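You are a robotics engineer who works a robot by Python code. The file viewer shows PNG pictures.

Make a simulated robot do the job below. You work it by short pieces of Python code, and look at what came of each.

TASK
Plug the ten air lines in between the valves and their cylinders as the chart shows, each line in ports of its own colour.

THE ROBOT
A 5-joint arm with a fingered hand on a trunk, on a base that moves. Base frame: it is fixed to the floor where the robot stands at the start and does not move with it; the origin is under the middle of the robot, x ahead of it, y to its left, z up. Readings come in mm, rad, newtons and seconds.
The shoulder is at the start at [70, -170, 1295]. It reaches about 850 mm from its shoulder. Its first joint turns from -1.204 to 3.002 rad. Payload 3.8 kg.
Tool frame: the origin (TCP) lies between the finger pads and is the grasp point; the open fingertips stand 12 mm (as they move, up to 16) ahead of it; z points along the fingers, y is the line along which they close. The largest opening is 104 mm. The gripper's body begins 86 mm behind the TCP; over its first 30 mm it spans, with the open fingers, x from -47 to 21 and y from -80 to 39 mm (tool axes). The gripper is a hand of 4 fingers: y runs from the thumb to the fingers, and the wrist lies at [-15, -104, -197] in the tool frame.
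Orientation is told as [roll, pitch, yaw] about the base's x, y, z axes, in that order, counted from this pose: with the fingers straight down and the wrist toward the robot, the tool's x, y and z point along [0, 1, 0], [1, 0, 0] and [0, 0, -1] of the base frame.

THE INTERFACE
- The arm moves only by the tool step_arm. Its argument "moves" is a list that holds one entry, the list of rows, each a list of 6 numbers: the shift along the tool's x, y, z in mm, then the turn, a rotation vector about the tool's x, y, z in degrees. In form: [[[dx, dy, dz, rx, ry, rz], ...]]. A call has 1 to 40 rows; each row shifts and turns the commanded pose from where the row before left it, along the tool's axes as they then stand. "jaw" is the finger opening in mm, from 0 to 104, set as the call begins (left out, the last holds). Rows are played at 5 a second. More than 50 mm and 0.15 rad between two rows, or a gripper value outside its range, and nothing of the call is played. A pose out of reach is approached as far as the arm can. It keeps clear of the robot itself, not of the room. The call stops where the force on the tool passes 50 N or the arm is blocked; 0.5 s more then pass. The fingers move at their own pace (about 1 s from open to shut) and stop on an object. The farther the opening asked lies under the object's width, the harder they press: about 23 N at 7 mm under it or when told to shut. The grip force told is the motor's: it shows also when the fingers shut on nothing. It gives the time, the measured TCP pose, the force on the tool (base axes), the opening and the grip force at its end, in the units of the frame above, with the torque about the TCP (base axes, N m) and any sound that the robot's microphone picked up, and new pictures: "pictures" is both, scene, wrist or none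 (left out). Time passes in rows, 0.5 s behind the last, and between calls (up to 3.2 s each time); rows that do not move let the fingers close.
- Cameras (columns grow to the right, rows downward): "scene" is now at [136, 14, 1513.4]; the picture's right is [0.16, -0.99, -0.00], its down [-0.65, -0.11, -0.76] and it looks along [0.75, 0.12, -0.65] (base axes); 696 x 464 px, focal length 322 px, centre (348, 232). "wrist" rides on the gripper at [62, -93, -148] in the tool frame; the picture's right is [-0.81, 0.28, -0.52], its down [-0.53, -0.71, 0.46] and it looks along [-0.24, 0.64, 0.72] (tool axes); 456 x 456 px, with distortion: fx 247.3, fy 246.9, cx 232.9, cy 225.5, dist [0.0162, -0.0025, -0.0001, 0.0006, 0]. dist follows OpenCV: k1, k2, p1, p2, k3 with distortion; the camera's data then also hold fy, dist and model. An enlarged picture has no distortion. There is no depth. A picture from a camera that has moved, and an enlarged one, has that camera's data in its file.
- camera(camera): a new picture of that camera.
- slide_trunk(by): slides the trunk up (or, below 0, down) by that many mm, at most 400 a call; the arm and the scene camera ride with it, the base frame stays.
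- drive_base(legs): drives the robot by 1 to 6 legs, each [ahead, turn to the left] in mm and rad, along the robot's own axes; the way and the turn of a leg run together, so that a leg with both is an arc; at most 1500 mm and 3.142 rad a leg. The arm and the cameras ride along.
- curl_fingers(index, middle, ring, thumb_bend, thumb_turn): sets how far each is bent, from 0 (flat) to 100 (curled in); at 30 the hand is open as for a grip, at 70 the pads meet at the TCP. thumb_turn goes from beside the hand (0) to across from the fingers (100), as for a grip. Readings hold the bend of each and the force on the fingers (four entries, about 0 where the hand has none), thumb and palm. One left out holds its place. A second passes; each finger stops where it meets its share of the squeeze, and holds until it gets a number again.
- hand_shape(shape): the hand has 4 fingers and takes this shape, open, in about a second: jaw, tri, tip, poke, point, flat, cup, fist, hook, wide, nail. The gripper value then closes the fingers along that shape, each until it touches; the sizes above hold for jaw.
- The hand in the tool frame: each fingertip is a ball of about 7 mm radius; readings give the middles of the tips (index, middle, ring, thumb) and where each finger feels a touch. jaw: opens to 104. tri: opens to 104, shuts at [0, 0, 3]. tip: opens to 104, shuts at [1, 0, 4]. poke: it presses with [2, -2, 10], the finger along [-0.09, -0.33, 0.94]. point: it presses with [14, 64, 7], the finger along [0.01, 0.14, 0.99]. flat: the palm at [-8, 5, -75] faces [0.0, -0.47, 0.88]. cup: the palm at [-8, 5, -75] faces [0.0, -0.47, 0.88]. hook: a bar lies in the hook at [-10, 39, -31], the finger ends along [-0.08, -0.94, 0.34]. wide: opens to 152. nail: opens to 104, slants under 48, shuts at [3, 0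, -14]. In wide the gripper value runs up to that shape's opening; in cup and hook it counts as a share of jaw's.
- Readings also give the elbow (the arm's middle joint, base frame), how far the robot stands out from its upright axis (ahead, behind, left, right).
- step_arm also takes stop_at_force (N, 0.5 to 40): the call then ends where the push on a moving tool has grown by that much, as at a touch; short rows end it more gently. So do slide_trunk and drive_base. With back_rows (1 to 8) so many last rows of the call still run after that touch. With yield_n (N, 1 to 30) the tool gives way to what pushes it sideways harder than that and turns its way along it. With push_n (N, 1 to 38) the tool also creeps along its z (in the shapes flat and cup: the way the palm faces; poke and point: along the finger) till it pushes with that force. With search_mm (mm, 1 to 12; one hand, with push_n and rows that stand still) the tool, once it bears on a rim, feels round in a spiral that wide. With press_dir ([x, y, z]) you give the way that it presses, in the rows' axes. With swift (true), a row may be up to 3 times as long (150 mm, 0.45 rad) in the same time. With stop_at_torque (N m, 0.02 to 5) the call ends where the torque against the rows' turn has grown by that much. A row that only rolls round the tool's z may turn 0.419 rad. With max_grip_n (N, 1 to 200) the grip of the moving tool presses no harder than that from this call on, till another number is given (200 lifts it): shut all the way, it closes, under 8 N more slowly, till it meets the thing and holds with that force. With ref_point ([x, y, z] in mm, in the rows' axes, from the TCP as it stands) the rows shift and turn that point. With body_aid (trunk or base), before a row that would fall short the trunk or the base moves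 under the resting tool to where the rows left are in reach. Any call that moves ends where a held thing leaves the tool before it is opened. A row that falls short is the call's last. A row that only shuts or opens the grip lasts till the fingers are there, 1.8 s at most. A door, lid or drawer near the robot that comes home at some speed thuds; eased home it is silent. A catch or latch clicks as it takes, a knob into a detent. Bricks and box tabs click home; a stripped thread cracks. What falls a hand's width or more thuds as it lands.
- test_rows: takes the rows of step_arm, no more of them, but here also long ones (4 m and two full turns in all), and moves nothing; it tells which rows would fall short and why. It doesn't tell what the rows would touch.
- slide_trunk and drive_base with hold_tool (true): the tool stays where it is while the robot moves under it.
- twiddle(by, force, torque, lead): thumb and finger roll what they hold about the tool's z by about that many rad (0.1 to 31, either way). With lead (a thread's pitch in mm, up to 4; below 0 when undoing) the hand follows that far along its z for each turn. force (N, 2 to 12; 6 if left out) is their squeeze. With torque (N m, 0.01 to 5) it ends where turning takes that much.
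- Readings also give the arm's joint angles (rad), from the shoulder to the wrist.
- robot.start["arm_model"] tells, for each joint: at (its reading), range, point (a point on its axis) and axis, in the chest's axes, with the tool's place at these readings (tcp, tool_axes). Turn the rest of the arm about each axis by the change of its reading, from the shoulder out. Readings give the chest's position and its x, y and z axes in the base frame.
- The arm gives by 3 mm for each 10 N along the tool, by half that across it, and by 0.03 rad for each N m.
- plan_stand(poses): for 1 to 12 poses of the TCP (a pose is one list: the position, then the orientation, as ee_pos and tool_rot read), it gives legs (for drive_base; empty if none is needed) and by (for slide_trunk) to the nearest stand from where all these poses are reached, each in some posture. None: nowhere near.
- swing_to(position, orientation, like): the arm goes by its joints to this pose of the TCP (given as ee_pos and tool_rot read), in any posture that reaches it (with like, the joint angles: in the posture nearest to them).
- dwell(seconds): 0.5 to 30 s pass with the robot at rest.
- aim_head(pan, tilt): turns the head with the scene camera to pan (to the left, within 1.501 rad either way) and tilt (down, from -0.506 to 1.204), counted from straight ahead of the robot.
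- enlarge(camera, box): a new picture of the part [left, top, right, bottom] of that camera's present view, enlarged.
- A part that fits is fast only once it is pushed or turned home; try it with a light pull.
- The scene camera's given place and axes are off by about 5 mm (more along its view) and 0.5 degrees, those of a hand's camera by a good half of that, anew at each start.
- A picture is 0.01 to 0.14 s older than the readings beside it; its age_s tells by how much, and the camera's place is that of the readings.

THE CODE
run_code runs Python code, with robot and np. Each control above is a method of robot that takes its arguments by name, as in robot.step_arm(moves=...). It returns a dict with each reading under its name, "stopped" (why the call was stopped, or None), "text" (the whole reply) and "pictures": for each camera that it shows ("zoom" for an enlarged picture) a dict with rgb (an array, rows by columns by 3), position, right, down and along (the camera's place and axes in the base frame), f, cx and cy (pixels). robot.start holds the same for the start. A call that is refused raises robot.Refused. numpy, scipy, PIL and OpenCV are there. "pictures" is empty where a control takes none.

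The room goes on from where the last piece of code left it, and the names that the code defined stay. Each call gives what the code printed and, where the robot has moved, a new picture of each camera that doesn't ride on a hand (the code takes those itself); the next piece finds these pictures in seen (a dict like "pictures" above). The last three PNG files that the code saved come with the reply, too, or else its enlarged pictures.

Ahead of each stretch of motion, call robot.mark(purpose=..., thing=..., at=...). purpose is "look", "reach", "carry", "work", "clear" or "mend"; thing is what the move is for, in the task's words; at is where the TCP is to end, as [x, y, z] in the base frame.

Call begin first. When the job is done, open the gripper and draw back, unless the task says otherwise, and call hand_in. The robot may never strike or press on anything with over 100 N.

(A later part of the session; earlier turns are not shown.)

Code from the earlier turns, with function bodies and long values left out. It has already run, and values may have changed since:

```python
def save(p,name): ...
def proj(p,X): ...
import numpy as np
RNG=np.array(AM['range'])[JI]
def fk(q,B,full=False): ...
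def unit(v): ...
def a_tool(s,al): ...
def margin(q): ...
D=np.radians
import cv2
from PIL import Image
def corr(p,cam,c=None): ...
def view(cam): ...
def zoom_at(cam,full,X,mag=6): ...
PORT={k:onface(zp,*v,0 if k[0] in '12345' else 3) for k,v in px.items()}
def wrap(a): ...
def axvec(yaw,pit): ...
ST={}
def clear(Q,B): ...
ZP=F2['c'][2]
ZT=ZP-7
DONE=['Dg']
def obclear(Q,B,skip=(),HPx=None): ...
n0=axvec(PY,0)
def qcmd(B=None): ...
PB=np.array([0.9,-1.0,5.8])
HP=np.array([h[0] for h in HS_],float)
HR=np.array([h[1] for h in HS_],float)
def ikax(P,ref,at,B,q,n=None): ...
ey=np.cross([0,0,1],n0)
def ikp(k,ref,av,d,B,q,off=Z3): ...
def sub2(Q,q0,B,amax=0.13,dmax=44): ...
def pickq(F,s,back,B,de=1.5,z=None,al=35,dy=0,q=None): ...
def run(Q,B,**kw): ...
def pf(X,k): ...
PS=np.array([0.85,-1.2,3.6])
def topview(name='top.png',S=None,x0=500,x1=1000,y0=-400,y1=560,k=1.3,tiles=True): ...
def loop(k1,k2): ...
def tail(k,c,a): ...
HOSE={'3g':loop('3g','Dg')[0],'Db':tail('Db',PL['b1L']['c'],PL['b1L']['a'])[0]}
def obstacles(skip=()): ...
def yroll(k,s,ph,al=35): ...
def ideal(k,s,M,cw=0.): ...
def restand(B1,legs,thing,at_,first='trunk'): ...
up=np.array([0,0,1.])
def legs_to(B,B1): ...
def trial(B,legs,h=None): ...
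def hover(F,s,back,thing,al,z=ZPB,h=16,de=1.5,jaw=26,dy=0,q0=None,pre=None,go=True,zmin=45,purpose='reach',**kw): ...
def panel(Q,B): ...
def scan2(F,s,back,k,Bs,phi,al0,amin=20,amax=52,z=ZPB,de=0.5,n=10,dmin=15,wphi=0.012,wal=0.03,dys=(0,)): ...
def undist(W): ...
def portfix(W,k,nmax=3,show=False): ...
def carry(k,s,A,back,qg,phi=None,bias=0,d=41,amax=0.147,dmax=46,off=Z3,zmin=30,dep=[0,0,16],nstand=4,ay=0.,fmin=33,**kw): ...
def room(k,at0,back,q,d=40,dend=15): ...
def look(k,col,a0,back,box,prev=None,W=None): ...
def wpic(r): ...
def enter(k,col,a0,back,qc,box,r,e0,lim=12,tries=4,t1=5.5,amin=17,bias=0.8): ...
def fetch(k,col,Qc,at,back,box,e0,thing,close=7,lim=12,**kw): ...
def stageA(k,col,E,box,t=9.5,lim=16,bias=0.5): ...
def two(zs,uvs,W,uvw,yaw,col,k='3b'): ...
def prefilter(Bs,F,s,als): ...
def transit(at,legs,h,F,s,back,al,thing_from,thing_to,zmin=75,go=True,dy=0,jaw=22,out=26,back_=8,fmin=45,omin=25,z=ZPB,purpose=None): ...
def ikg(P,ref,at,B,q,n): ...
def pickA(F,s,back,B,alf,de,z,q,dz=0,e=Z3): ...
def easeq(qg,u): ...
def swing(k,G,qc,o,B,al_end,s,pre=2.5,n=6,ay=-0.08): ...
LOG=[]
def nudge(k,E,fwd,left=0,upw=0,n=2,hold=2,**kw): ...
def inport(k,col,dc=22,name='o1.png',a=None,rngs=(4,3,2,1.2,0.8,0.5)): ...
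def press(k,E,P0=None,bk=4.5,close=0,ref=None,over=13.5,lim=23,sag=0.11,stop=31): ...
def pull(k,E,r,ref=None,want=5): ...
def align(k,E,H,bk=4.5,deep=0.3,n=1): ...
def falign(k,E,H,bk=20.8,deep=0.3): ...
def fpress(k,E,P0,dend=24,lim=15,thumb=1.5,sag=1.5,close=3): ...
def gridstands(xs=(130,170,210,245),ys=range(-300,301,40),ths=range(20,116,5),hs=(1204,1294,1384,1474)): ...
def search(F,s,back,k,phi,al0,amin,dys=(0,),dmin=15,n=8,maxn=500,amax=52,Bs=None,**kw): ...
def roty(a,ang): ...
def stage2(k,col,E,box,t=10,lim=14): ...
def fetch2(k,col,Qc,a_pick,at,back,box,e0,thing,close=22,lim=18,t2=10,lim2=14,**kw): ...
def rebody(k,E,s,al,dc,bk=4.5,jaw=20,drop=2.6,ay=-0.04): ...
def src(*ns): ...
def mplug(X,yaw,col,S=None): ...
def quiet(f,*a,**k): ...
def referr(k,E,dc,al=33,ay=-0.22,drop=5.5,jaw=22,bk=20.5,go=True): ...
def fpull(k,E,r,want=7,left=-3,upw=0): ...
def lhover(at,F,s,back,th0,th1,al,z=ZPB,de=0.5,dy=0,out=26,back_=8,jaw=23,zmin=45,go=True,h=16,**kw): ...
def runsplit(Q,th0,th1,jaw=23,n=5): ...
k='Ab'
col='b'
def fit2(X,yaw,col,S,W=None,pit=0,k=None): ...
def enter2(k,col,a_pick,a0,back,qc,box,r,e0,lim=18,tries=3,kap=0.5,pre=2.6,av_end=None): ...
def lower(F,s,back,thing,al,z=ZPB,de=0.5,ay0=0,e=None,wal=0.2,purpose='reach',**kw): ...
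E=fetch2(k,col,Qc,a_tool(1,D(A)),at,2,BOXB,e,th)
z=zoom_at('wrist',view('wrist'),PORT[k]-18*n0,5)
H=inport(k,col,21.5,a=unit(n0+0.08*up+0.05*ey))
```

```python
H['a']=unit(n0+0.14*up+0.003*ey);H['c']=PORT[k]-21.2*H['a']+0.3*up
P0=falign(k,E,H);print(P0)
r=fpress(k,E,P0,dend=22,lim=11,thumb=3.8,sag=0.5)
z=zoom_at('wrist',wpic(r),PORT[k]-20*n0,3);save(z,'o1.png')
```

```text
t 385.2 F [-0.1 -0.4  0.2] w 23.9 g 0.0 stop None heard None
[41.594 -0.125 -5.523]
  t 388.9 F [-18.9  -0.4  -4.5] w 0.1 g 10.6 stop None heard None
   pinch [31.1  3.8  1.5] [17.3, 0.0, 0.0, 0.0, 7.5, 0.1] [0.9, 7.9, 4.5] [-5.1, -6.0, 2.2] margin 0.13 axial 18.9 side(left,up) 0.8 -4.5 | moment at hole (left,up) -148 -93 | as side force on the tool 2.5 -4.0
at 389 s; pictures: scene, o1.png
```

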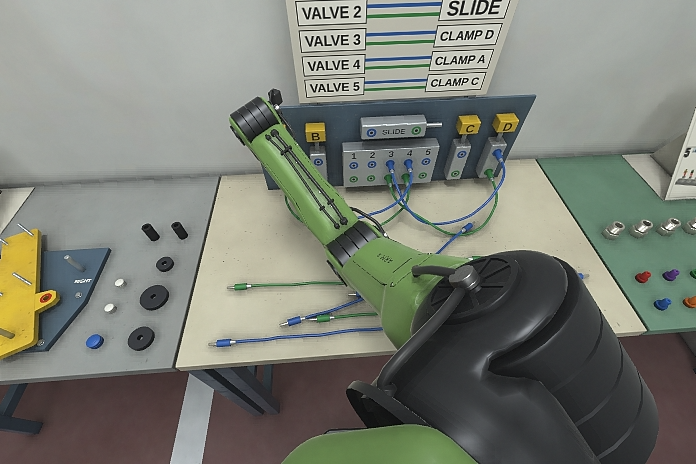

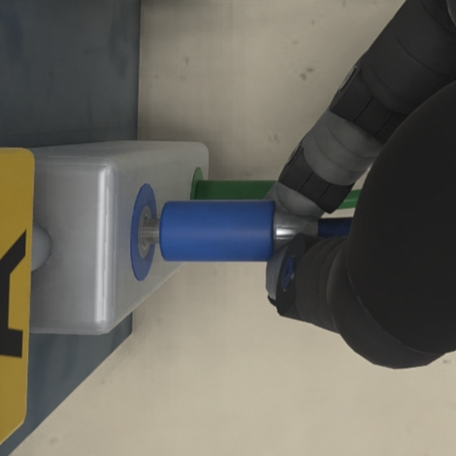

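```python
r=nudge(k,E,1.0,1.2,-2.2,n=2,hold=1)
if r.get('heard')!='snap': r=nudge(k,E,4,0.3,0,n=2,hold=2)
z=zoom_at('wrist',wpic(r),PORT[k]-20*n0,3);save(z,'o1.png')
```

```text
t 389.8 F [-12.3  -0.5  -3.9] w 0.1 g 11.2 stop None heard snap
   pinch [27.5  2.9 -1.4] [14.3, 0.0, 0.0, 0.1, 7.3, 0.1] axial 12.3 side(left,up) 0.3 -3.9 | moment at hole (left,up) -65 -38 | as side force on the tool 1.2 -2.0
at 390 s; pictures: scene, o1.png
```

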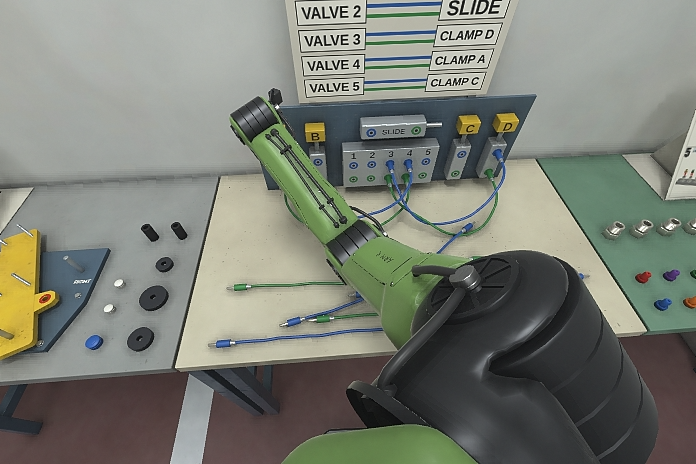

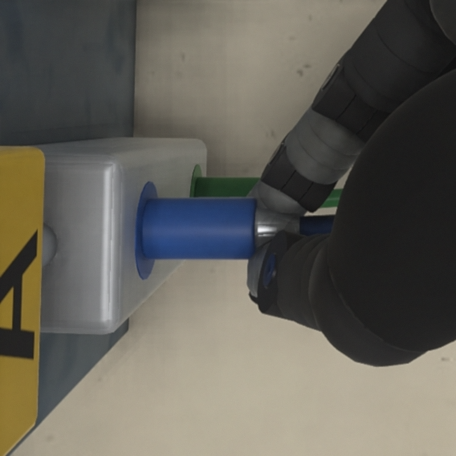

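```python
r=fpull(k,E,r,left=-4,upw=-0.5)
HOSE['4b']=loop('4b','Ab')[0]
S=topview()
```

```text
t 390.8 F [ 8.4  4.1 -3.3] w 0.1 g 11.7 stop None heard None
   pinch [31.3  0.1 -2. ] [9.4, 0.1, 0.1, 0.1, 8.5, 0.0] axial -8.6 side(left,up) 3.6 -3.3 | moment at hole (left,up) -98 -118 | as side force on the tool 3.2 -2.7
['Dg', '3g', 'Db', 'Ag', '4g', '3b', '4b', 'Bg', 'Ab']
at 391 s; pictures: scene, top.png
```

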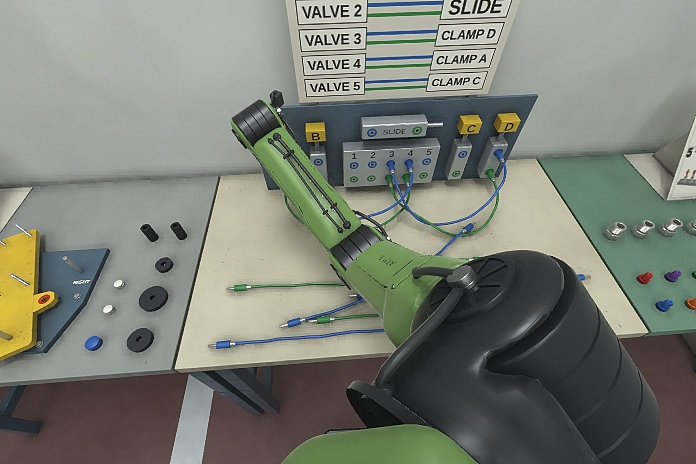

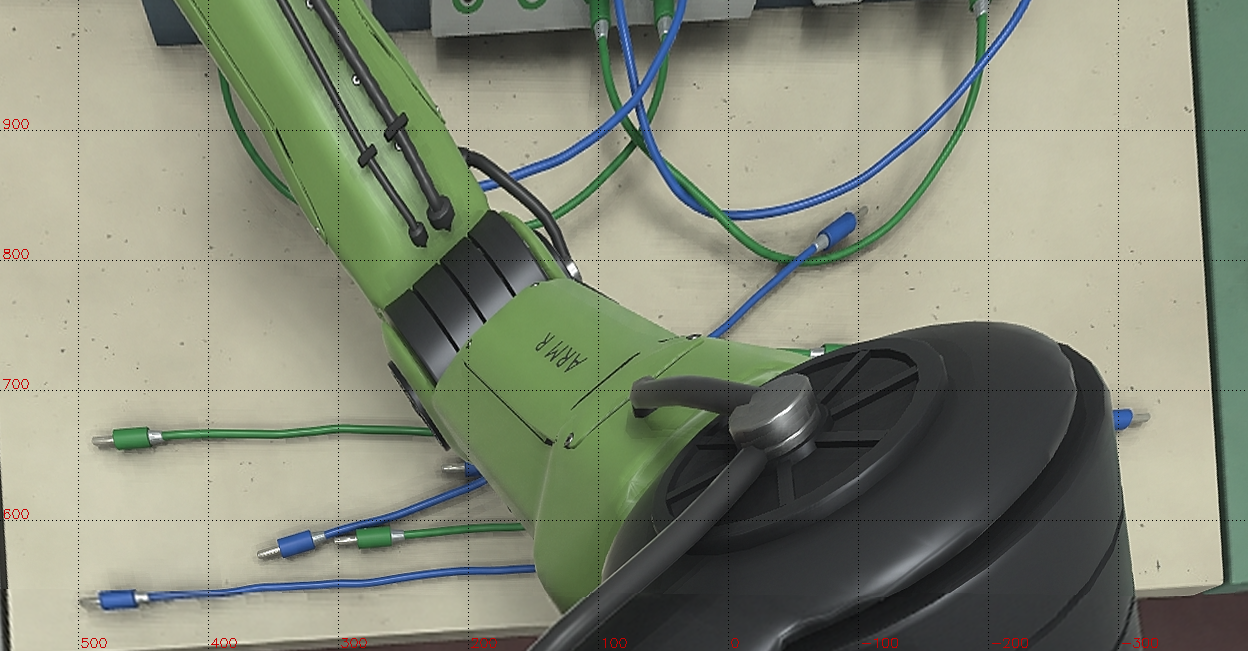

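```python
def hoseview(S=None,X=(850,100,900),zm=1.8,name='o1.png'):
    S=view('scene') if S is None else S;z=zoom_at('scene',S,np.array(X,float),zm);im=z['rgb'].copy();pc=corr(z,'scene')
    for kk,P in HOSE.items():
        for u in proj(pc,P): cv2.circle(im,(int(u[0]),int(u[1])),2,(255,0,0),-1)
    Image.fromarray(im).save(name)
hoseview(S)
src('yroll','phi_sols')
def poseat(k,s,al,ph,d,ay=-0.05):
    a=unit(a_tool(s,D(al))+[0,ay,0]);y=yroll(k,s,ph);yt=unit(np.array([0,1.,0])-a[1]*a)
    R=np.c_[n0,y,np.cross(n0,y)]@np.c_[a,yt,np.cross(a,yt)].T;return PORT[k]-d*n0-R@PB,R
def obat(p,R):
    P,Rr=obstacles();X=p+HP@R.T;d=(np.linalg.norm(X[:,None]-P[None],axis=2)-np.reshape(HR,(-1,1))-Rr[None]).min(0);return int(d[Rr>4].min()),int(d[Rr==3].min()),int((X[:,2]-np.reshape(HR,-1)).min()-ZT)
for kk,s_,al in (('Bb',1,33),('1g',-1,42),('1g',1,33),('2g',1,33),('2g',-1,42),('1b',-1,42),('2b',1,33),('5g',1,33),('5g',-1,42),('Cg',-1,42),('Cg',1,33)):
    print(kk,s_,[(ph,obat(*poseat(kk,s_,al,ph,20))[:2]) for ph in (-60,-45,-30,-15,0,15,30,45,60)])
```

```text
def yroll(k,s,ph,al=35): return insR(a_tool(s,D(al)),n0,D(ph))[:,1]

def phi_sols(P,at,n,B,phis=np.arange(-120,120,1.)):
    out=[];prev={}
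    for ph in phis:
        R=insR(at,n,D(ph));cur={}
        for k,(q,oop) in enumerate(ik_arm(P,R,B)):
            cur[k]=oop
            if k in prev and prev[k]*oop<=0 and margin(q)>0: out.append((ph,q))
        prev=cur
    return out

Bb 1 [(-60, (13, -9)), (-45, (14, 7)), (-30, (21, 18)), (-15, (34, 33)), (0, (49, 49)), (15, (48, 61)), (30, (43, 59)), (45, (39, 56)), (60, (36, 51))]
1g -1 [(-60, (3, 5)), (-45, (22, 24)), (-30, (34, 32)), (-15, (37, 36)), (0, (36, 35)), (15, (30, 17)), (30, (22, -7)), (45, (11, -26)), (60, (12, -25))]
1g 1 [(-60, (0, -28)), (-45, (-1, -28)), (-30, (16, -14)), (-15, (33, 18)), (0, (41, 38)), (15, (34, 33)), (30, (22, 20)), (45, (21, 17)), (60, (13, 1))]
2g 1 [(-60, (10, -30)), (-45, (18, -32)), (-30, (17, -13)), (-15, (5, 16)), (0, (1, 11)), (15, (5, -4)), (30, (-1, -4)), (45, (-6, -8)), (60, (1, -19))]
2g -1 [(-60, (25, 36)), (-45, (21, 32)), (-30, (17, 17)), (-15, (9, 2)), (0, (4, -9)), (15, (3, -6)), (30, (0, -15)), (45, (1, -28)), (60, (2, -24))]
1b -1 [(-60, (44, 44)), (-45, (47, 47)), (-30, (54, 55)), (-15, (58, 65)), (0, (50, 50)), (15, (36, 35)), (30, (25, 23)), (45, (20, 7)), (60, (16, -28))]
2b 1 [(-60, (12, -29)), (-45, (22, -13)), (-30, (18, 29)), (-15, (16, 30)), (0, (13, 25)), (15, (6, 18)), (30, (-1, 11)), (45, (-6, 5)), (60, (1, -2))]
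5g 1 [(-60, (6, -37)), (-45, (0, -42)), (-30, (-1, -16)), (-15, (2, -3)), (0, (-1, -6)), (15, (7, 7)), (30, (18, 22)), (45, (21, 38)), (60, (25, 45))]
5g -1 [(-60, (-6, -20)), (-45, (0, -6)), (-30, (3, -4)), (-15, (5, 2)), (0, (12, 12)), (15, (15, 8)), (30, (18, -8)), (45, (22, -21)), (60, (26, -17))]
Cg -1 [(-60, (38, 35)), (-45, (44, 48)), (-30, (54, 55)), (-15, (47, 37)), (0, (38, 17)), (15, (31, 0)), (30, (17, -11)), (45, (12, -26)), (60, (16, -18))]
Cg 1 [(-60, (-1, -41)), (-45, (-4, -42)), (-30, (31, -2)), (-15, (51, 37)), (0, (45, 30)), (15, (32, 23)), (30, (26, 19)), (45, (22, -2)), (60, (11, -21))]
at 391 s; pictures: o1.png
```

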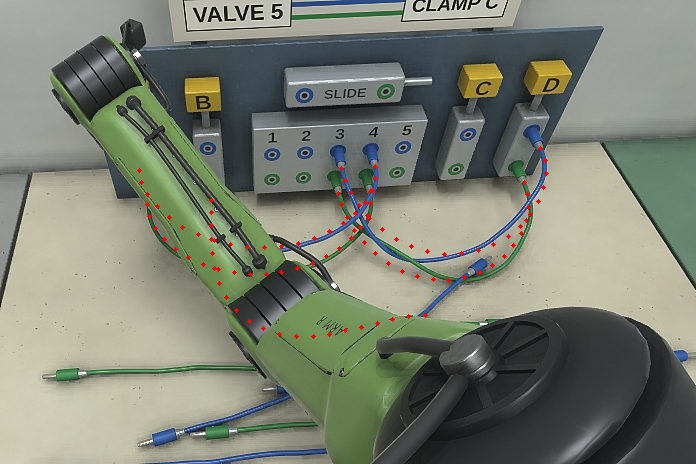

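```python
D0=list(DONE);H0=dict(HOSE)
def scen(done,hs,tests):
    DONE[:]=D0+done;HOSE.clear();HOSE.update(H0);HOSE.update(hs)
    for kk,s_,al in tests:
        hb=HOSE.pop({'1g':'Bg','1b':'Bb'}.get(kk,'x'),None)
        print(' ',kk,s_,[(ph,obat(*poseat(kk,s_,al,ph,20))[:2]) for ph in ((-60,-45,-35,-25,-15,-5,5) if s_<0 else (-5,5,15,25,35,45))])
        if hb is not None: HOSE[{'1g':'Bg','1b':'Bb'}[kk]]=hb
    DONE[:]=D0;HOSE.clear();HOSE.update(H0)
tB=tail('Bb',np.array([823,-82,ZP]),axvec(D(-45),0))[0];lg,Mg=loop('Bg','1g');lb,Mb=loop('Bb','1b');print(Mg,Mb,lg[::3].round(),lb[::3].round(),tB[::3].round())
print('Bb');scen(['Bb'],{'Bb':tB},[('1g',-1,42),('2g',-1,42)])
print('Bb,1g');scen(['Bb','1g'],{'Bb':tB,'Bg':lg},[('1b',-1,42),('2g',-1,42),('2g',1,33)])
print('Bb,1g,1b');scen(['Bb','1g','1b'],{'Bb':lb,'Bg':lg},[('2g',-1,42),('2g',1,33),('2b',-1,42),('2b',1,33)])
print('Bb,1b');scen(['Bb','1b'],{'Bb':lb},[('1g',-1,42)])
print('ideal',ideal('1g',-1,Mg),ideal('1b',-1,Mb))
```

```text
[ 0.    -0.006 -0.008] [ 0.    -0.007 -0.008] [[906. 287. 907.]
 [842. 294. 897.]
 [782. 294. 874.]
 [738. 254. 855.]
 [753. 195. 859.]
 [809. 177. 882.]
 [869. 191. 902.]] [[906. 287. 971.]
 [843. 294. 960.]
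 [785. 297. 932.]
 [744. 262. 900.]
 [758. 202. 895.]
 [811. 181. 920.]
 [870. 191. 947.]] [[906. 287. 971.]
 [850. 262. 955.]
 [815. 216. 927.]
 [793. 161. 900.]
 [779. 102. 878.]
 [774.  39. 864.]
 [785. -24. 857.]]
Bb
  1g -1 [(-60, (3, -27)), (-45, (17, -5)), (-35, (12, 7)), (-25, (15, 13)), (-15, (25, 17)), (-5, (38, 22)), (5, (33, 28))]
  2g -1 [(-60, (25, 7)), (-45, (21, 27)), (-35, (18, 22)), (-25, (16, 12)), (-15, (9, 2)), (-5, (5, -6)), (5, (5, -9))]
Bb,1g
  1b -1 [(-60, (-1, 36)), (-45, (8, 42)), (-35, (21, 45)), (-25, (28, 48)), (-15, (31, 50)), (-5, (34, 52)), (5, (33, 45))]
  2g -1 [(-60, (-6, 0)), (-45, (0, -3)), (-35, (4, -7)), (-25, (5, -3)), (-15, (6, 2)), (-5, (5, -6)), (5, (5, -9))]
  2g 1 [(-5, (1, 12)), (5, (2, 5)), (15, (5, -4)), (25, (2, -8)), (35, (-4, 1)), (45, (-6, -8))]
Bb,1g,1b
  2g -1 [(-60, (-6, -6)), (-45, (0, -3)), (-35, (4, -7)), (-25, (3, -6)), (-15, (5, -13)), (-5, (5, -6)), (5, (5, -9))]
  2g 1 [(-5, (-1, -9)), (5, (0, -5)), (15, (5, -4)), (25, (2, -8)), (35, (-4, 1)), (45, (-6, -8))]
  2b -1 [(-60, (-6, 0)), (-45, (0, -4)), (-35, (4, -7)), (-25, (5, -2)), (-15, (6, 4)), (-5, (10, 11)), (5, (7, 18))]
  2b 1 [(-5, (8, 21)), (5, (11, 22)), (15, (6, 18)), (25, (2, 13)), (35, (-4, 9)), (45, (-6, 5))]
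Bb,1b
  1g -1 [(-60, (0, -12)), (-45, (2, -3)), (-35, (6, -2)), (-25, (0, 2)), (-15, (-7, 9)), (-5, (-7, 10)), (5, (-3, 11))]
ideal (np.float64(-40.0), np.float64(9.9)) (np.float64(-41.0), np.float64(10.2))
at 391 s; pictures: none, as the robot has not moved
```

```python
Fb3L=mplug((579,332),108,'b',S)
Bs=gridstands(xs=(130,150,170,190,210,230,250),ys=range(-20,201,20),ths=range(40,91,5),hs=(1296,1384,1474))
o=search(Fb3L,1,2,'Bb',(40,14),34,29,amax=39,Bs=Bs,dys=(0,-4,4),n=14,maxn=400)
print(ideal('Bb',1,tail('Bb',np.array([823,-82,ZP]),axvec(D(-45),0))[1]))
```

```text
c [580.9 332.1 857.2] yaw 108.0 pit 2.7 n [150] med [0.04]
candidates 1212 2
0 0.85 2 [130.  20.] 65 1384 al 33.0 dy -4 [-0.2  0.3  1.7 -0.7  1.3] (268, 111) phi 32.0 [ 0.7  0.6  0.7 -1.3  2.6] m 0.36 se 0.26 panel 9 (44, 61)
1 0.85 2 [130.  40.] 65 1384 al 32.8 dy -4 [-0.3  0.4  1.7 -0.7  1.4] (268, 111) phi 29.0 [ 0.7  0.6  0.8 -1.4  2.6] m 0.38 se 0.24 panel 9 (45, 62)
2 0.85 2 [170. 120.] 60 1474 al 35.9 dy -4 [-0.4  0.3  1.5 -0.2  1.3] (268, 109) phi 29.0 [ 0.4  0.6  1.  -1.2  2.7] m 0.23 se 0.21 panel 9 (45, 59)
3 0.87 2 [150.   0.] 70 1384 al 35.2 dy 0 [-0.3  0.4  1.7 -0.6  1.4] (263, 106) phi 29.0 [ 0.6  0.7  0.8 -1.4  2.7] m 0.26 se 0.22 panel 9 (45, 60)
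4 0.87 2 [150. 100.] 60 1474 al 32.0 dy -4 [-0.3  0.3  1.5 -0.3  1.2] (268, 112) phi 29.0 [ 0.6  0.5  0.7 -1.1  2.6] m 0.35 se 0.27 panel 9 (45, 61)
5 0.88 2 [150.  80.] 60 1474 al 32.5 dy -4 [-0.3  0.2  1.4 -0.3  1.2] (268, 111) phi 32.0 [ 0.6  0.5  0.6 -1.1  2.6] m 0.34 se 0.29 panel 9 (44, 61)
6 0.89 2 [130.   0.] 65 1384 al 33.9 dy -4 [-0.2  0.3  1.7 -0.7  1.3] (268, 110) phi 35.0 [ 0.8  0.6  0.7 -1.2  2.6] m 0.33 se 0.28 panel 9 (44, 59)
7 0.90 3 [150. -20.] 70 1384 al 33.8 dy 0 [-0.2  0.4  1.7 -0.6  1.4] (263, 107) phi 29.0 [ 0.7  0.6  0.8 -1.4  2.7] m 0.28 se 0.24 panel 9 (45, 61)
8 0.90 2 [170. 140.] 60 1474 al 36.7 dy -4 [-0.4  0.3  1.5 -0.2  1.3] (268, 109) phi 29.0 [ 0.3  0.6  1.  -1.2  2.7] m 0.22 se 0.20 panel 9 (45, 59)
9 0.91 3 [150. -20.] 60 1296 al 32.8 dy -4 [-0.1  0.2  1.9 -1.   1.1] (268, 111) phi 38.0 [ 0.8  0.5  1.  -1.5  2.6] m 0.36 se 0.21 panel 9 (43, 59)
10 0.92 3 [150. -20.] 70 1296 al 34.6 dy -4 [-0.2  0.5  2.  -1.   1.5] (267, 110) phi 29.0 [ 0.7  0.7  1.  -1.6  2.6] m 0.25 se 0.19 panel 9 (45, 61)
11 0.93 3 [170.  80.] 60 1384 al 34.9 dy -4 [-0.4  0.3  1.8 -0.6  1.3] (268, 110) phi 29.0 [ 0.5  0.6  1.2 -1.5  2.6] m 0.31 se 0.18 panel 9 (45, 60)
12 0.93 3 [170.  80.] 65 1474 al 34.7 dy 0 [-0.3  0.3  1.5 -0.3  1.3] (263, 107) phi 29.0 [ 0.4  0.6  0.9 -1.2  2.7] m 0.21 se 0.22 panel 9 (45, 61)
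13 0.94 3 [150. -20.] 65 1296 al 32.8 dy -4 [-0.1  0.3  2.  -1.   1.3] (268, 111) phi 32.0 [ 0.8  0.6  1.  -1.6  2.6] m 0.30 se 0.20 panel 9 (44, 60)
(np.float64(38.0), np.float64(16.8))
at 391 s; pictures: 1095_zoom.png
```

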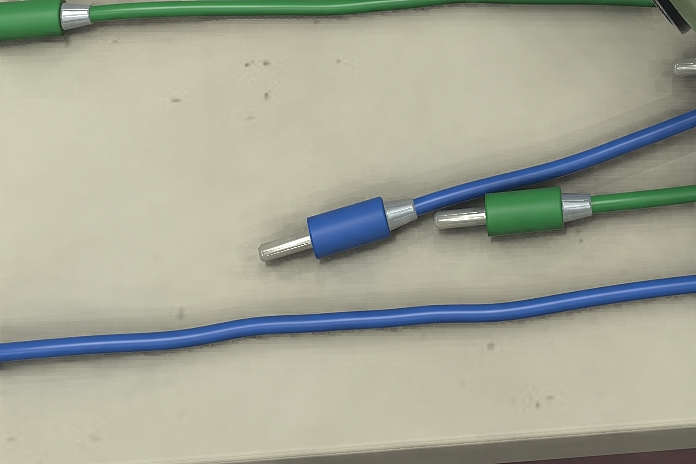

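```python
def enter2(k,col,a_pick,a0,back,qc,box,r,e0,lim=18,tries=3,kap=0.5,pre=2.6,wal=0.5,mmin=0.1):
    B=ST['B'].copy();prev=None;e=e0.copy();LOG.clear();dlt=None
    for i in range(tries+1):
        G=look(k,col,a0,back,box,prev,wpic(r));LOG.append(G)
        if G['n']<22: print('no fit');return None
        c,a=G['c'],G['a'];prev=(c,a);pc,Rk=fk(qc,B);bk=(c-PS)@a;Pp=c-bk*a;L=28+bk;lat=np.linalg.norm(G['lat']);Fa=-np.array(r['contact_force'])@n0
        if i==0: en=G['p']+G['R']@Pp-pc-Rk@Pp;e=e+(en-e)*(0.8 if G['nport'] else 0.35);dlt=wrap(np.arctan2(a[0],a[2])-np.arctan2(a_pick[0],a_pick[2]))
        o=-e;E=dict(G=G,q=qc,Pp=Pp,bk=bk,o=o,av=Rk.T@n0,inside=False,B=B)
        if i>0:
            tw=G['cw']+31*G['aw'];u=unit(tw-corr(G['z'],'wrist')['position']);t=tw-PORT[k];ul=u-(u@n0)*n0;lam=np.clip(-(t@ul)/(ul@ul),-7,7);t2=t+lam*u;dep2=t2@n0;lat2=np.linalg.norm(t2-dep2*n0)
            print('   along the view: depth %.1f lat %.1f shift %.1f'%(dep2,lat2,lam))
            if (G['dep']>1.6 and lat<(2.6 if G['dep']<2.6 else 3.4)) or (min(dep2,G['dep'])>2.6 and lat2<2.4): E['inside']=True;return E
        if i==tries: break
        near=G['dep']>-2.5;ap=roty(a,np.clip(dlt*(0.22 if near else kap),-0.16,0.16));av0=Rk.T@n0
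        dal=np.clip(wal*wrap(np.arctan2(ap[0],ap[2])-np.arctan2(av0[0],av0[2])),-0.1,0.1);dyy=np.clip(a[1]-av0[1],-0.12,0.12)
        for f in (1,0.6,0.3,0):
            av1=unit(roty(av0,dal*f)+[0,dyy*(f+1)/2*(f>0),0]);qe=ikp(k,Pp,av1,21,B,qc,o)
            if f==0 or (margin(qe)>mmin and np.abs(qe-qc).max()<0.35 and panel([qe],B)[0]>3): break
        tilt=np.degrees(np.arccos(min(1,ap@av1)));Sn=pf(G['p']+G['R']@(Pp+L*ap),k);n=int(np.clip(np.ceil(tilt/8),1,5));Q=[];q=qc
        if near: q=ikax(pc+Rk@Pp-(2.5+0.45*max(Fa,0))*n0,Pp,av0,B,q);Q.append(q)
        big=(np.linalg.norm(Sn[1:])>3.5 or av1@av0<np.cos(0.06)) and not near
        steps=([(-7.5,0,0)] if big else [])+[(-5.5,0,0),(-0.8,0,pre*0.5)]+[(0,(j+1)/n,pre) for j in range(n)]
        for tip,u,d in steps:
            q=ikax(PORT[k]+o+(tip-0.5+1.0*u)*n0,Pp+(L-d)*unit(ap*(1-u)+av1*u),av1,B,q);Q.append(q)
        print('   e',e.round(1),'drift %.1f turn %.1f tilt %.1f tip now'%(np.degrees(dlt),np.degrees(np.arccos(min(1,av0@av1))),tilt),Sn.round(1),'rows',len(Q));Q=sub2(Q,qc,B);r=run(Q,B,max_grip_n=lim,pictures='wrist');qc=Q[-1]
        if r['stopped']: return None
    print('not in');return E
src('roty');print(roty(a_tool(1,D(30)),0.1),a_tool(1,D(30)))
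B1=np.array([130,5,D(65),1384]);legs,_=legs_to(ST['B'],B1);print(legs)
th0='blue line V4–A, cylinder end';th='blue line V1–B, cylinder end'
transit(E['av'],legs,1384,Fb3L,1,2,33.5,th0,th,jaw=23,dy=-4,z=855.5,go=False)
```

```text
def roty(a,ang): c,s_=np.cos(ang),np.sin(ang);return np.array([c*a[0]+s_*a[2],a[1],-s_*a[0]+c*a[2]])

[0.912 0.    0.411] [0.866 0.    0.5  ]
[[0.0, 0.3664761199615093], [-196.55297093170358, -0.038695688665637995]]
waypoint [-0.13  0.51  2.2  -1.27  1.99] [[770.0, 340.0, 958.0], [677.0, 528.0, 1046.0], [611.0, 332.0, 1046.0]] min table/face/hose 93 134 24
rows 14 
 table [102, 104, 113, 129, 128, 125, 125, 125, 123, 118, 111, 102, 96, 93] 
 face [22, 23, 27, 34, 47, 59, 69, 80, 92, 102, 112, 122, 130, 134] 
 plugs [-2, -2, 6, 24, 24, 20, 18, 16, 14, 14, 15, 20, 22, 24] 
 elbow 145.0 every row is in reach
at 391 s; pictures: scene
```

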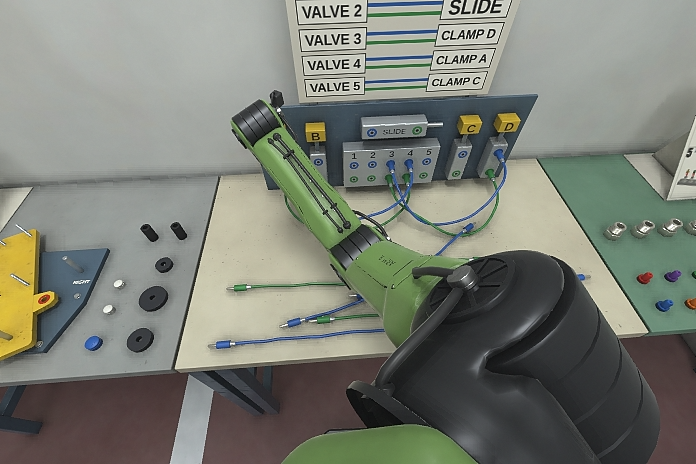

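```python
r=transit(E['av'],legs,1384,Fb3L,1,2,33.5,th0,th,jaw=23,dy=-4,z=855.5)
B=ST['B'];print([(dy,[(a_,round(margin(q_),2)) for a_,q_ in pickq(Fb3L,1,2,B,0.5,855.5,33,dy)]) for dy in (-6,-4,-2,0)])
S=topview()
```

```text
waypoint [-0.13  0.51  2.2  -1.27  1.99] [[770.0, 340.0, 958.0], [677.0, 528.0, 1046.0], [611.0, 332.0, 1046.0]] min table/face/hose 93 134 24
rows 14 
 table [102, 104, 113, 129, 128, 125, 125, 125, 123, 118, 111, 102, 96, 93] 
 face [22, 23, 27, 34, 47, 59, 69, 80, 92, 102, 112, 122, 130, 134] 
 plugs [-2, -2, 6, 24, 24, 20, 18, 16, 14, 14, 15, 20, 22, 24] 
 elbow 145.0 every row is in reach
  t 395.3 F [ 0.3 -0.6  0.1] w 23.5 g 0.0 stop None heard None
[0.0, 0.0, 0.0, 0.1, 0.0, 0.0]
  t 396.9 F [ 0.2  0.1 -0.4] w 23.5 g 0.0 stop None heard None
  t 400.0 F [-0.5  1.  -0.3] w 23.5 g 0.0 stop None heard None
   sync: meas-cmd [-1.  -1.  -0.1] [ 0. -1. -0.]
[125.   -0.2] 64.7 1383.8
[(-6, [(np.float64(42.3), np.float64(0.73))]), (-4, [(np.float64(32.0), np.float64(0.71))]), (-2, [(np.float64(26.5), np.float64(0.7))]), (0, [(np.float64(22.6), np.float64(0.7))])]
at 400 s; pictures: scene, top.png
```

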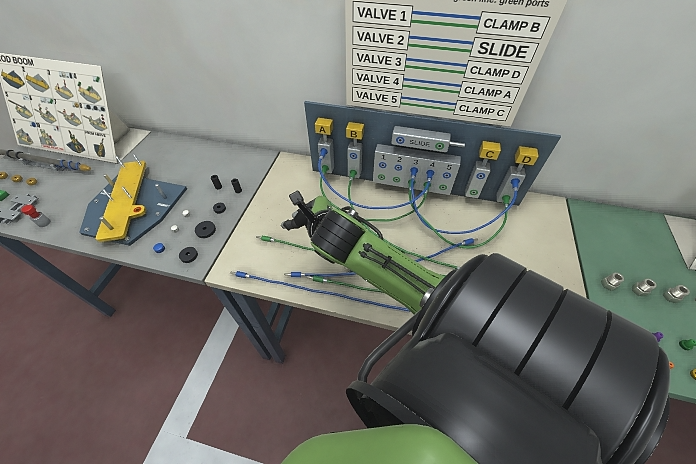

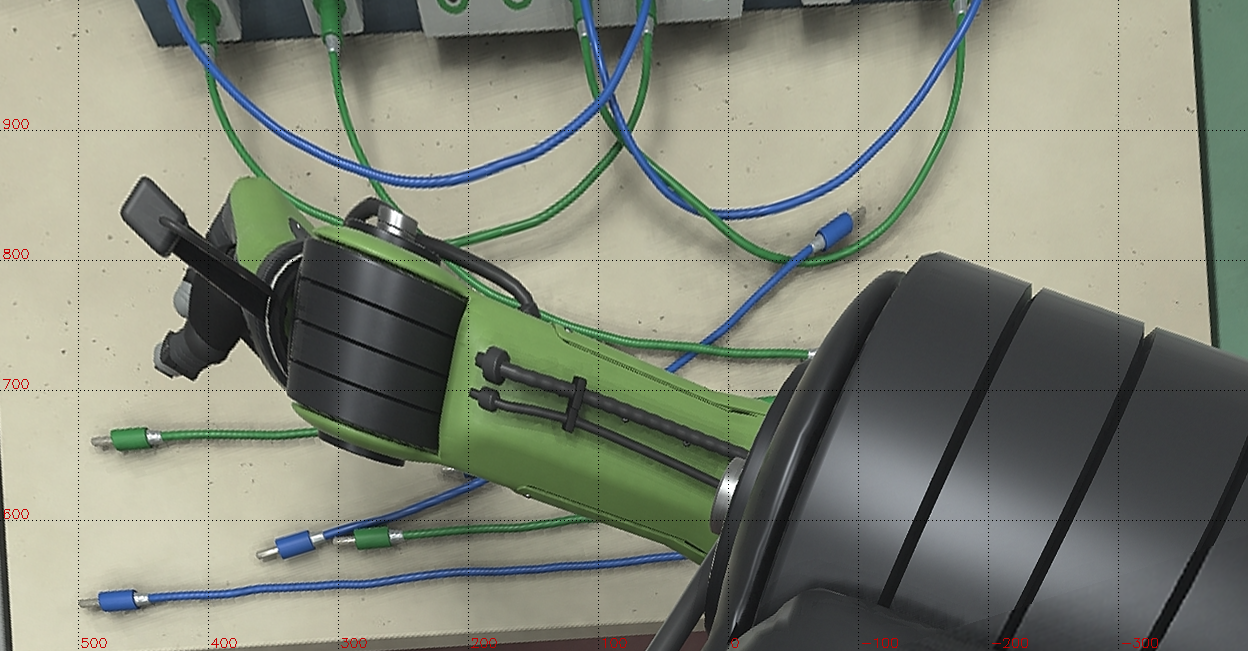

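```python
ims=[zoom_at('scene',S,np.array(X,float),6)['rgb'] for X in ((733,25,857),(810,-60,862))]
Image.fromarray(np.hstack(ims)).save('o1.png')
W=view('wrist');save(W,'w.png')
```

```text
at 400 s; pictures: o1.png, w.png
```

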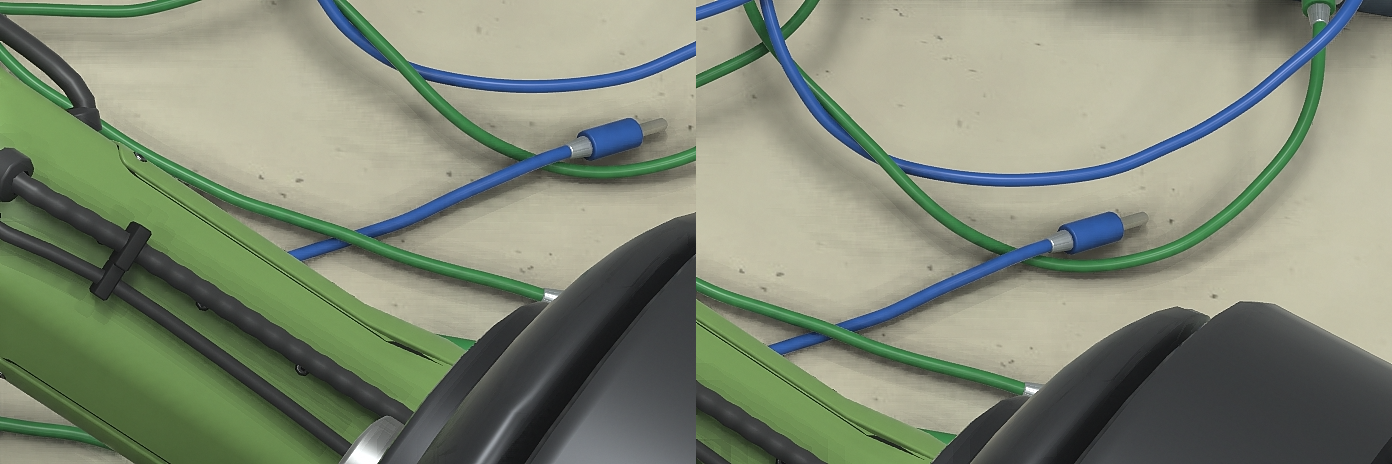

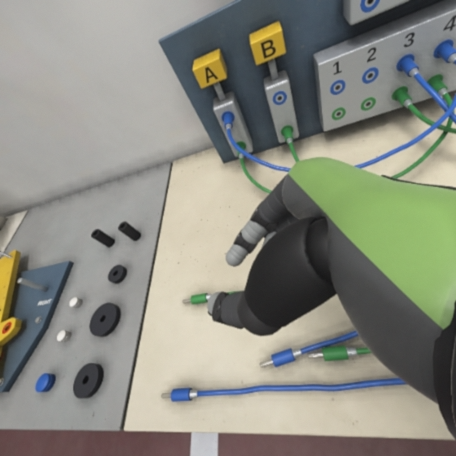

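```python
def mkF(x,y,yaw,z=ZP,pit=0): return dict(c=np.array([x,y,z],float),a=axvec(D(yaw),D(pit)),yaw=yaw)
Fg3R=mkF(727,-86,-91);HOSE['Bg']=tail('Bg',Fg3R['c'],Fg3R['a'])[0]
Fb3R=fit2((823,-82,860),-47,'b',S)
hb=HOSE.pop('Bg')
Bs=gridstands(xs=(130,170,210,245),ys=range(-300,161,40),ths=range(40,121,5),hs=(1294,1384,1474))
o=search(Fg3R,-1,1.5,'1g',(-38,16),43,36,amax=50,Bs=Bs,dys=(0,),n=12,maxn=400,z=854.5)
o2=search(Fb3R,-1,1.5,'1b',(-38,16),43,36,amax=50,Bs=Bs,dys=(0,),n=8,maxn=400,z=858)
HOSE['Bg']=hb
```

```text
c [818.4 -80.7 859.4] yaw -52.5 pit -3.0 n [158] med [0.07]
candidates 431 1
0 0.66 2 [170. 100.] 50 1294 al 43.2 dy 0 [-0.6  1.   2.  -1.7  1.1] (172, 20) phi -51.0 [ 0.5  0.5  1.2 -1.4 -1.5] m 0.54 se 0.18 panel 9 (13, 34)
1 0.67 2 [170.  60.] 50 1294 al 37.7 dy 0 [-0.5  0.9  2.  -1.7  1. ] (174, 22) phi -45.0 [ 0.7  0.4  1.1 -1.4 -1.4] m 0.53 se 0.20 panel 9 (18, 43)
2 0.75 2 [210. 100.] 50 1294 al 40.8 dy 0 [-0.7  1.   2.1 -1.7  1.2] (173, 21) phi -51.0 [ 0.4  0.5  1.4 -1.5 -1.4] m 0.43 se 0.16 panel 9 (12, 37)
3 0.78 2 [170.  60.] 55 1294 al 44.4 dy 0 [-0.5  1.   2.  -1.8  1.1] (171, 20) phi -51.0 [ 0.5  0.5  1.2 -1.4 -1.4] m 0.55 se 0.18 panel 9 (13, 32)
4 0.78 3 [130.  20.] 55 1294 al 40.4 dy 0 [-0.4  0.9  1.9 -1.7  1. ] (173, 21) phi -45.0 [ 0.8  0.5  0.8 -1.2 -1.4] m 0.68 se 0.26 panel 9 (19, 40)
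5 0.80 2 [170. 100.] 45 1294 al 37.0 dy 0 [-0.5  1.   2.  -1.6  1. ] (174, 22) phi -45.0 [ 0.7  0.4  1.1 -1.4 -1.5] m 0.52 se 0.20 panel 9 (18, 44)
6 0.81 2 [210. 140.] 45 1294 al 40.2 dy 0 [-0.7  1.1  2.1 -1.6  1.2] (173, 21) phi -51.0 [ 0.4  0.4  1.4 -1.5 -1.5] m 0.43 se 0.16 panel 9 (13, 38)
7 0.88 2 [170. 100.] 90 1474 al 45.9 dy 0 [-0.8  0.6  1.1 -1.1  1.6] (171, 20) phi -24.0 [-0.6  0.9  0.8  0.1  0.2] m 0.43 se 0.29 panel 9 (37, 45)
8 0.89 2 [245. 140.] 45 1294 al 37.1 dy 0 [-0.8  1.1  2.2 -1.6  1.3] (174, 22) phi -48.0 [ 0.4  0.4  1.5 -1.6 -1.4] m 0.33 se 0.15 panel 9 (13, 42)
9 0.89 3 [170. 140.] 45 1294 al 42.2 dy 0 [-0.6  1.   2.  -1.6  1. ] (172, 21) phi -51.0 [ 0.5  0.4  1.2 -1.4 -1.5] m 0.54 se 0.18 panel 9 (13, 35)
10 0.97 2 [170. 140.] 95 1474 al 46.6 dy 0 [-0.9  0.6  1.  -0.9  1.7] (171, 20) phi -33.0 [-0.7  0.9  0.7  0.   0.2] m 0.29 se 0.28 panel 9 (36, 40)
11 0.98 3 [130.  20.] 60 1294 al 47.7 dy 0 [-0.4  0.9  1.8 -1.8  1. ] (170, 20) phi -51.0 [ 0.6  0.6  1.  -1.2 -1.5] m 0.69 se 0.22 panel 9 (15, 27)
candidates 448 1
0 0.88 2 [170.  60.] 40 1294 al 42.4 dy 0 [-0.3  0.9  1.8 -1.   0.3] (123, -12) phi -39.0 [ 0.7  0.3  1.2 -1.4 -1.5] m 0.53 se 0.20 panel 9 (51, 63)
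1 0.90 2 [170.  60.] 45 1294 al 41.4 dy 0 [-0.5  1.1  1.9 -1.   0.7] (123, -12) phi -42.0 [ 0.7  0.4  1.2 -1.4 -1.5] m 0.47 se 0.19 panel 9 (49, 61)
2 0.95 2 [170.  60.] 40 1384 al 36.3 dy 0 [-0.2  0.7  1.5 -0.7  0.2] (123, -10) phi -36.0 [ 0.8  0.2  0.8 -1.1 -1.5] m 0.62 se 0.26 panel 9 (51, 68)
3 0.97 2 [170. 100.] 40 1294 al 42.8 dy 0 [-0.5  1.1  1.8 -0.9  0.5] (123, -12) phi -42.0 [ 0.7  0.3  1.3 -1.4 -1.6] m 0.49 se 0.19 panel 9 (49, 60)
4 1.01 2 [170. 100.] 40 1384 al 37.3 dy 0 [-0.3  0.8  1.5 -0.7  0.3] (123, -11) phi -42.0 [ 0.7  0.3  0.9 -1.2 -1.5] m 0.67 se 0.23 panel 9 (49, 65)
5 1.02 3 [130.  20.] 45 1294 al 43.6 dy 0 [-0.2  0.9  1.7 -1.   0.3] (123, -13) phi -39.0 [ 0.9  0.3  0.9 -1.2 -1.5] m 0.66 se 0.25 panel 9 (51, 62)
6 1.05 3 [130.  20.] 50 1294 al 44.2 dy 0 [-0.4  1.1  1.7 -1.   0.6] (123, -14) phi -42.0 [ 0.8  0.4  1.  -1.3 -1.5] m 0.61 se 0.23 panel 9 (49, 58)
7 1.07 3 [130.  20.] 55 1294 al 43.8 dy 0 [-0.7  1.3  1.8 -1.   1. ] (123, -14) phi -48.0 [ 0.8  0.5  1.  -1.3 -1.5] m 0.56 se 0.22 panel 9 (48, 55)
at 400 s; pictures: o1.png
```

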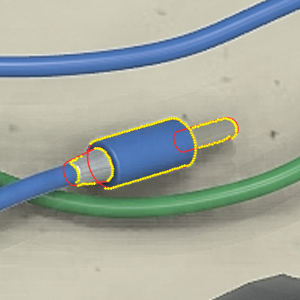

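```python
B=ST['B'];Bs=[(1,np.array([B[0],B[1],D(t),h]),0.) for t in (48,51,54,57,60,64.7) for h in (1264,1294,1324,1354,1384)]
hb=HOSE.pop('Bg')
o=scan2(Fg3R,-1,1.5,'1g',Bs,(-42,14),43,amin=36,amax=50,z=854.5,n=8,dys=(0,-3,3))
o2=scan2(Fb3R,-1,1.5,'1b',Bs,(-42,14),43,amin=36,amax=50,z=858,n=8,dys=(0,-3,3))
HOSE['Bg']=hb
o3=scan2(Fb3L,1,2,'Bb',Bs,(38,14),34,amin=29,amax=40,z=855.5,n=8,dys=(0,-4,-8))
```

```text
0 0.29 1 [125.  -0.] 60 1324 al 40.7 dy 0 [-0.4  0.9  1.8 -1.7  1. ] (173, 21) phi -47.0 [ 0.8  0.5  0.6 -1.1 -1.4] m 0.55 se 0.32 panel 9 (18, 39)
1 0.31 1 [125.  -0.] 65 1354 al 42.7 dy 0 [-0.5  0.9  1.6 -1.6  1.1] (172, 20) phi -50.0 [ 0.8  0.6  0.5 -1.  -1.4] m 0.47 se 0.34 panel 9 (15, 36)
2 0.32 1 [125.  -0.] 57 1294 al 40.6 dy 0 [-0.3  0.9  1.8 -1.8  1. ] (173, 21) phi -47.0 [ 0.8  0.5  0.7 -1.1 -1.4] m 0.66 se 0.29 panel 9 (20, 40)
3 0.34 1 [125.  -0.] 57 1294 al 40.6 dy 3 [-0.4  0.9  1.9 -1.7  1. ] (175, 22) phi -47.0 [ 0.8  0.5  0.7 -1.1 -1.4] m 0.66 se 0.29 panel 9 (20, 40)
4 0.35 1 [125.  -0.] 65 1324 al 47.5 dy 0 [-0.4  0.9  1.7 -1.7  1.1] (171, 20) phi -53.0 [ 0.6  0.6  0.8 -1.1 -1.4] m 0.74 se 0.25 panel 9 (14, 27)
5 0.35 1 [125.  -0.] 60 1294 al 45.0 dy 0 [-0.4  0.9  1.8 -1.8  1. ] (171, 20) phi -50.0 [ 0.7  0.6  0.8 -1.2 -1.4] m 0.71 se 0.25 panel 9 (17, 33)
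6 0.37 1 [125.  -0.] 60 1294 al 44.9 dy 3 [-0.4  0.9  1.8 -1.8  1. ] (173, 22) phi -50.0 [ 0.7  0.6  0.8 -1.2 -1.4] m 0.71 se 0.25 panel 9 (17, 33)
7 0.37 1 [125.  -0.] 60 1324 al 41.0 dy -3 [-0.4  0.9  1.7 -1.7  1. ] (171, 19) phi -47.0 [ 0.8  0.5  0.6 -1.1 -1.4] m 0.56 se 0.31 panel 9 (18, 39)
0 0.46 1 [125.  -0.] 51 1294 al 44.2 dy 0 [-0.4  1.   1.7 -1.   0.5] (123, -14) phi -41.0 [ 0.9  0.4  0.9 -1.2 -1.5] m 0.65 se 0.25 panel 9 (50, 59)
1 0.49 1 [125.  -0.] 48 1294 al 43.6 dy 0 [-0.2  0.9  1.7 -1.   0.4] (123, -13) phi -38.0 [ 0.9  0.4  0.8 -1.2 -1.5] m 0.68 se 0.26 panel 9 (51, 62)
2 0.49 1 [125.  -0.] 54 1324 al 41.4 dy 0 [-0.4  1.   1.6 -0.9  0.7] (123, -12) phi -44.0 [ 0.9  0.4  0.7 -1.2 -1.5] m 0.69 se 0.28 panel 9 (49, 61)
3 0.51 1 [125.  -0.] 54 1294 al 44.7 dy 0 [-0.5  1.1  1.7 -1.   0.7] (123, -15) phi -44.0 [ 0.8  0.5  0.9 -1.3 -1.5] m 0.63 se 0.24 panel 9 (49, 57)
4 0.52 1 [125.  -0.] 51 1324 al 41.3 dy 0 [-0.3  0.9  1.6 -0.9  0.5] (123, -12) phi -41.0 [ 0.9  0.4  0.7 -1.1 -1.5] m 0.68 se 0.29 panel 9 (50, 63)
5 0.52 1 [125.  -0.] 57 1324 al 41.1 dy 0 [-0.6  1.1  1.6 -0.9  0.9] (123, -12) phi -47.0 [ 0.8  0.5  0.8 -1.2 -1.4] m 0.66 se 0.27 panel 9 (48, 59)
6 0.54 1 [125.  -0.] 51 1294 al 43.9 dy -3 [-0.3  1.   1.7 -1.1  0.5] (120, -14) phi -41.0 [ 0.9  0.4  0.9 -1.2 -1.5] m 0.65 se 0.25 panel 9 (50, 60)
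7 0.54 1 [125.  -0.] 54 1324 al 41.4 dy -3 [-0.4  1.   1.6 -1.   0.7] (120, -10) phi -44.0 [ 0.9  0.4  0.7 -1.2 -1.5] m 0.69 se 0.28 panel 9 (49, 61)
0 0.31 1 [125.  -0.] 60 1294 al 33.6 dy -8 [-0.1  0.3  1.9 -1.   1.2] (272, 162) phi 36.0 [ 0.9  0.5  0.9 -1.5  2.5] m 0.40 se 0.23 panel 9 (43, 58)
1 0.36 1 [125.  -0.] 60 1324 al 36.3 dy -8 [-0.1  0.3  1.8 -0.8  1.3] (272, 161) phi 39.0 [ 0.8  0.5  0.8 -1.4  2.6] m 0.34 se 0.24 panel 9 (42, 55)
2 0.37 1 [125.  -0.] 57 1324 al 35.2 dy -8 [-0.1  0.2  1.8 -0.9  1.1] (272, 161) phi 42.0 [ 0.9  0.5  0.8 -1.3  2.6] m 0.37 se 0.25 panel 9 (42, 55)
3 0.38 1 [125.  -0.] 65 1294 al 35.5 dy -8 [-0.2  0.4  2.  -1.   1.4] (272, 161) phi 33.0 [ 0.8  0.6  0.9 -1.5  2.6] m 0.36 se 0.22 panel 9 (44, 58)
4 0.41 1 [125.  -0.] 65 1384 al 31.9 dy -4 [-0.2  0.3  1.7 -0.7  1.3] (268, 161) phi 33.0 [ 0.8  0.6  0.6 -1.2  2.6] m 0.38 se 0.32 panel 9 (44, 60)
5 0.42 1 [125.  -0.] 54 1324 al 34.7 dy -8 [-0.   0.1  1.8 -0.9  1.1] (272, 162) phi 45.0 [ 0.9  0.4  0.8 -1.3  2.6] m 0.39 se 0.27 panel 9 (41, 55)
6 0.44 1 [125.  -0.] 57 1354 al 36.4 dy -8 [-0.1  0.2  1.7 -0.7  1.2] (272, 161) phi 42.0 [ 0.8  0.5  0.7 -1.2  2.6] m 0.33 se 0.27 panel 9 (41, 54)
7 0.46 1 [125.  -0.] 60 1354 al 38.6 dy -8 [-0.1  0.2  1.7 -0.7  1.3] (272, 159) phi 42.0 [ 0.8  0.5  0.8 -1.3  2.7] m 0.27 se 0.25 panel 9 (42, 53)
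at 400 s; pictures: none, as the robot has not moved
```

```python
th='green line V1–B, valve end';legs=[[0,float(D(58.5)-ST['B'][2])]]
transit(None,legs,1316,Fg3R,-1,1.5,42,th,th,jaw=23,z=854.5,go=False,zmin=70)
```

```text
waypoint [-0.27  0.84  2.19 -1.65  1.47] [[675.0, 161.0, 1004.0], [685.0, 121.0, 1004.0], [689.0, 100.0, 937.0]] min table/face/hose 70 221 101
rows 9 
 table [181, 177, 172, 165, 157, 150, 144, 140, 138] 
 face [280, 275, 268, 261, 254, 247, 240, 235, 232] 
 plugs [188, 183, 176, 163, 152, 143, 134, 128, 126] 
 elbow 240.0 every row is in reach
at 400 s; pictures: scene
```

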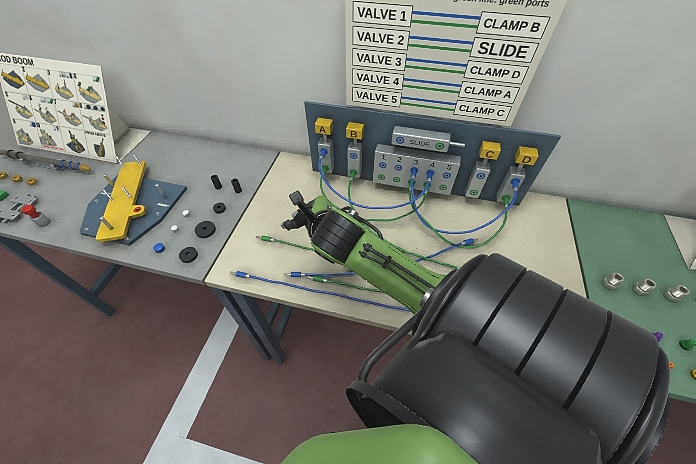

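```python
B1=trial(ST['B'],legs,1316);print(clear([qcmd()],B1),obclear([qcmd()],B1).min())
r=restand(B1,legs,th,Fg3R['c'],first='base')
S=topview();W=view('wrist');save(W,'w.png')
Q=hover(Fg3R,-1,1.5,th,42,z=854.5,de=0.5,jaw=23,zmin=45,go=False)
```

```text
(array([113.086]), array([256.169]), array([168.421])) 127.43163359776378
  t 401.4 F [ 0.9  0.4 -0.5] w 23.5 g 0.1 stop None heard None
  t 402.7 F [-0.6 -0.1  0.2] w 23.5 g 0.0 stop None heard None
   sync: meas-cmd [-0.4  1.2  0.1] [-1. -0. -1.]
[125.9   1.7] 58.6 1317.4
alpha 39.9 q [-0.38  0.89  1.78 -1.68  1.02] at grasp (173, 21) face [187.]
rows 15 
 table [113, 110, 104, 97, 89, 82, 75, 69, 62, 57, 54, 48, 36, 22, 12] 
 face [255, 251, 246, 240, 235, 230, 224, 219, 213, 208, 202, 197, 191, 188, 187] 
 plugs [126, 122, 116, 112, 107, 103, 99, 98, 88, 71, 56, 41, 26, 21, 20] 
 elbow 174.0 every row is in reach
at 403 s; pictures: scene, top.png, w.png
```

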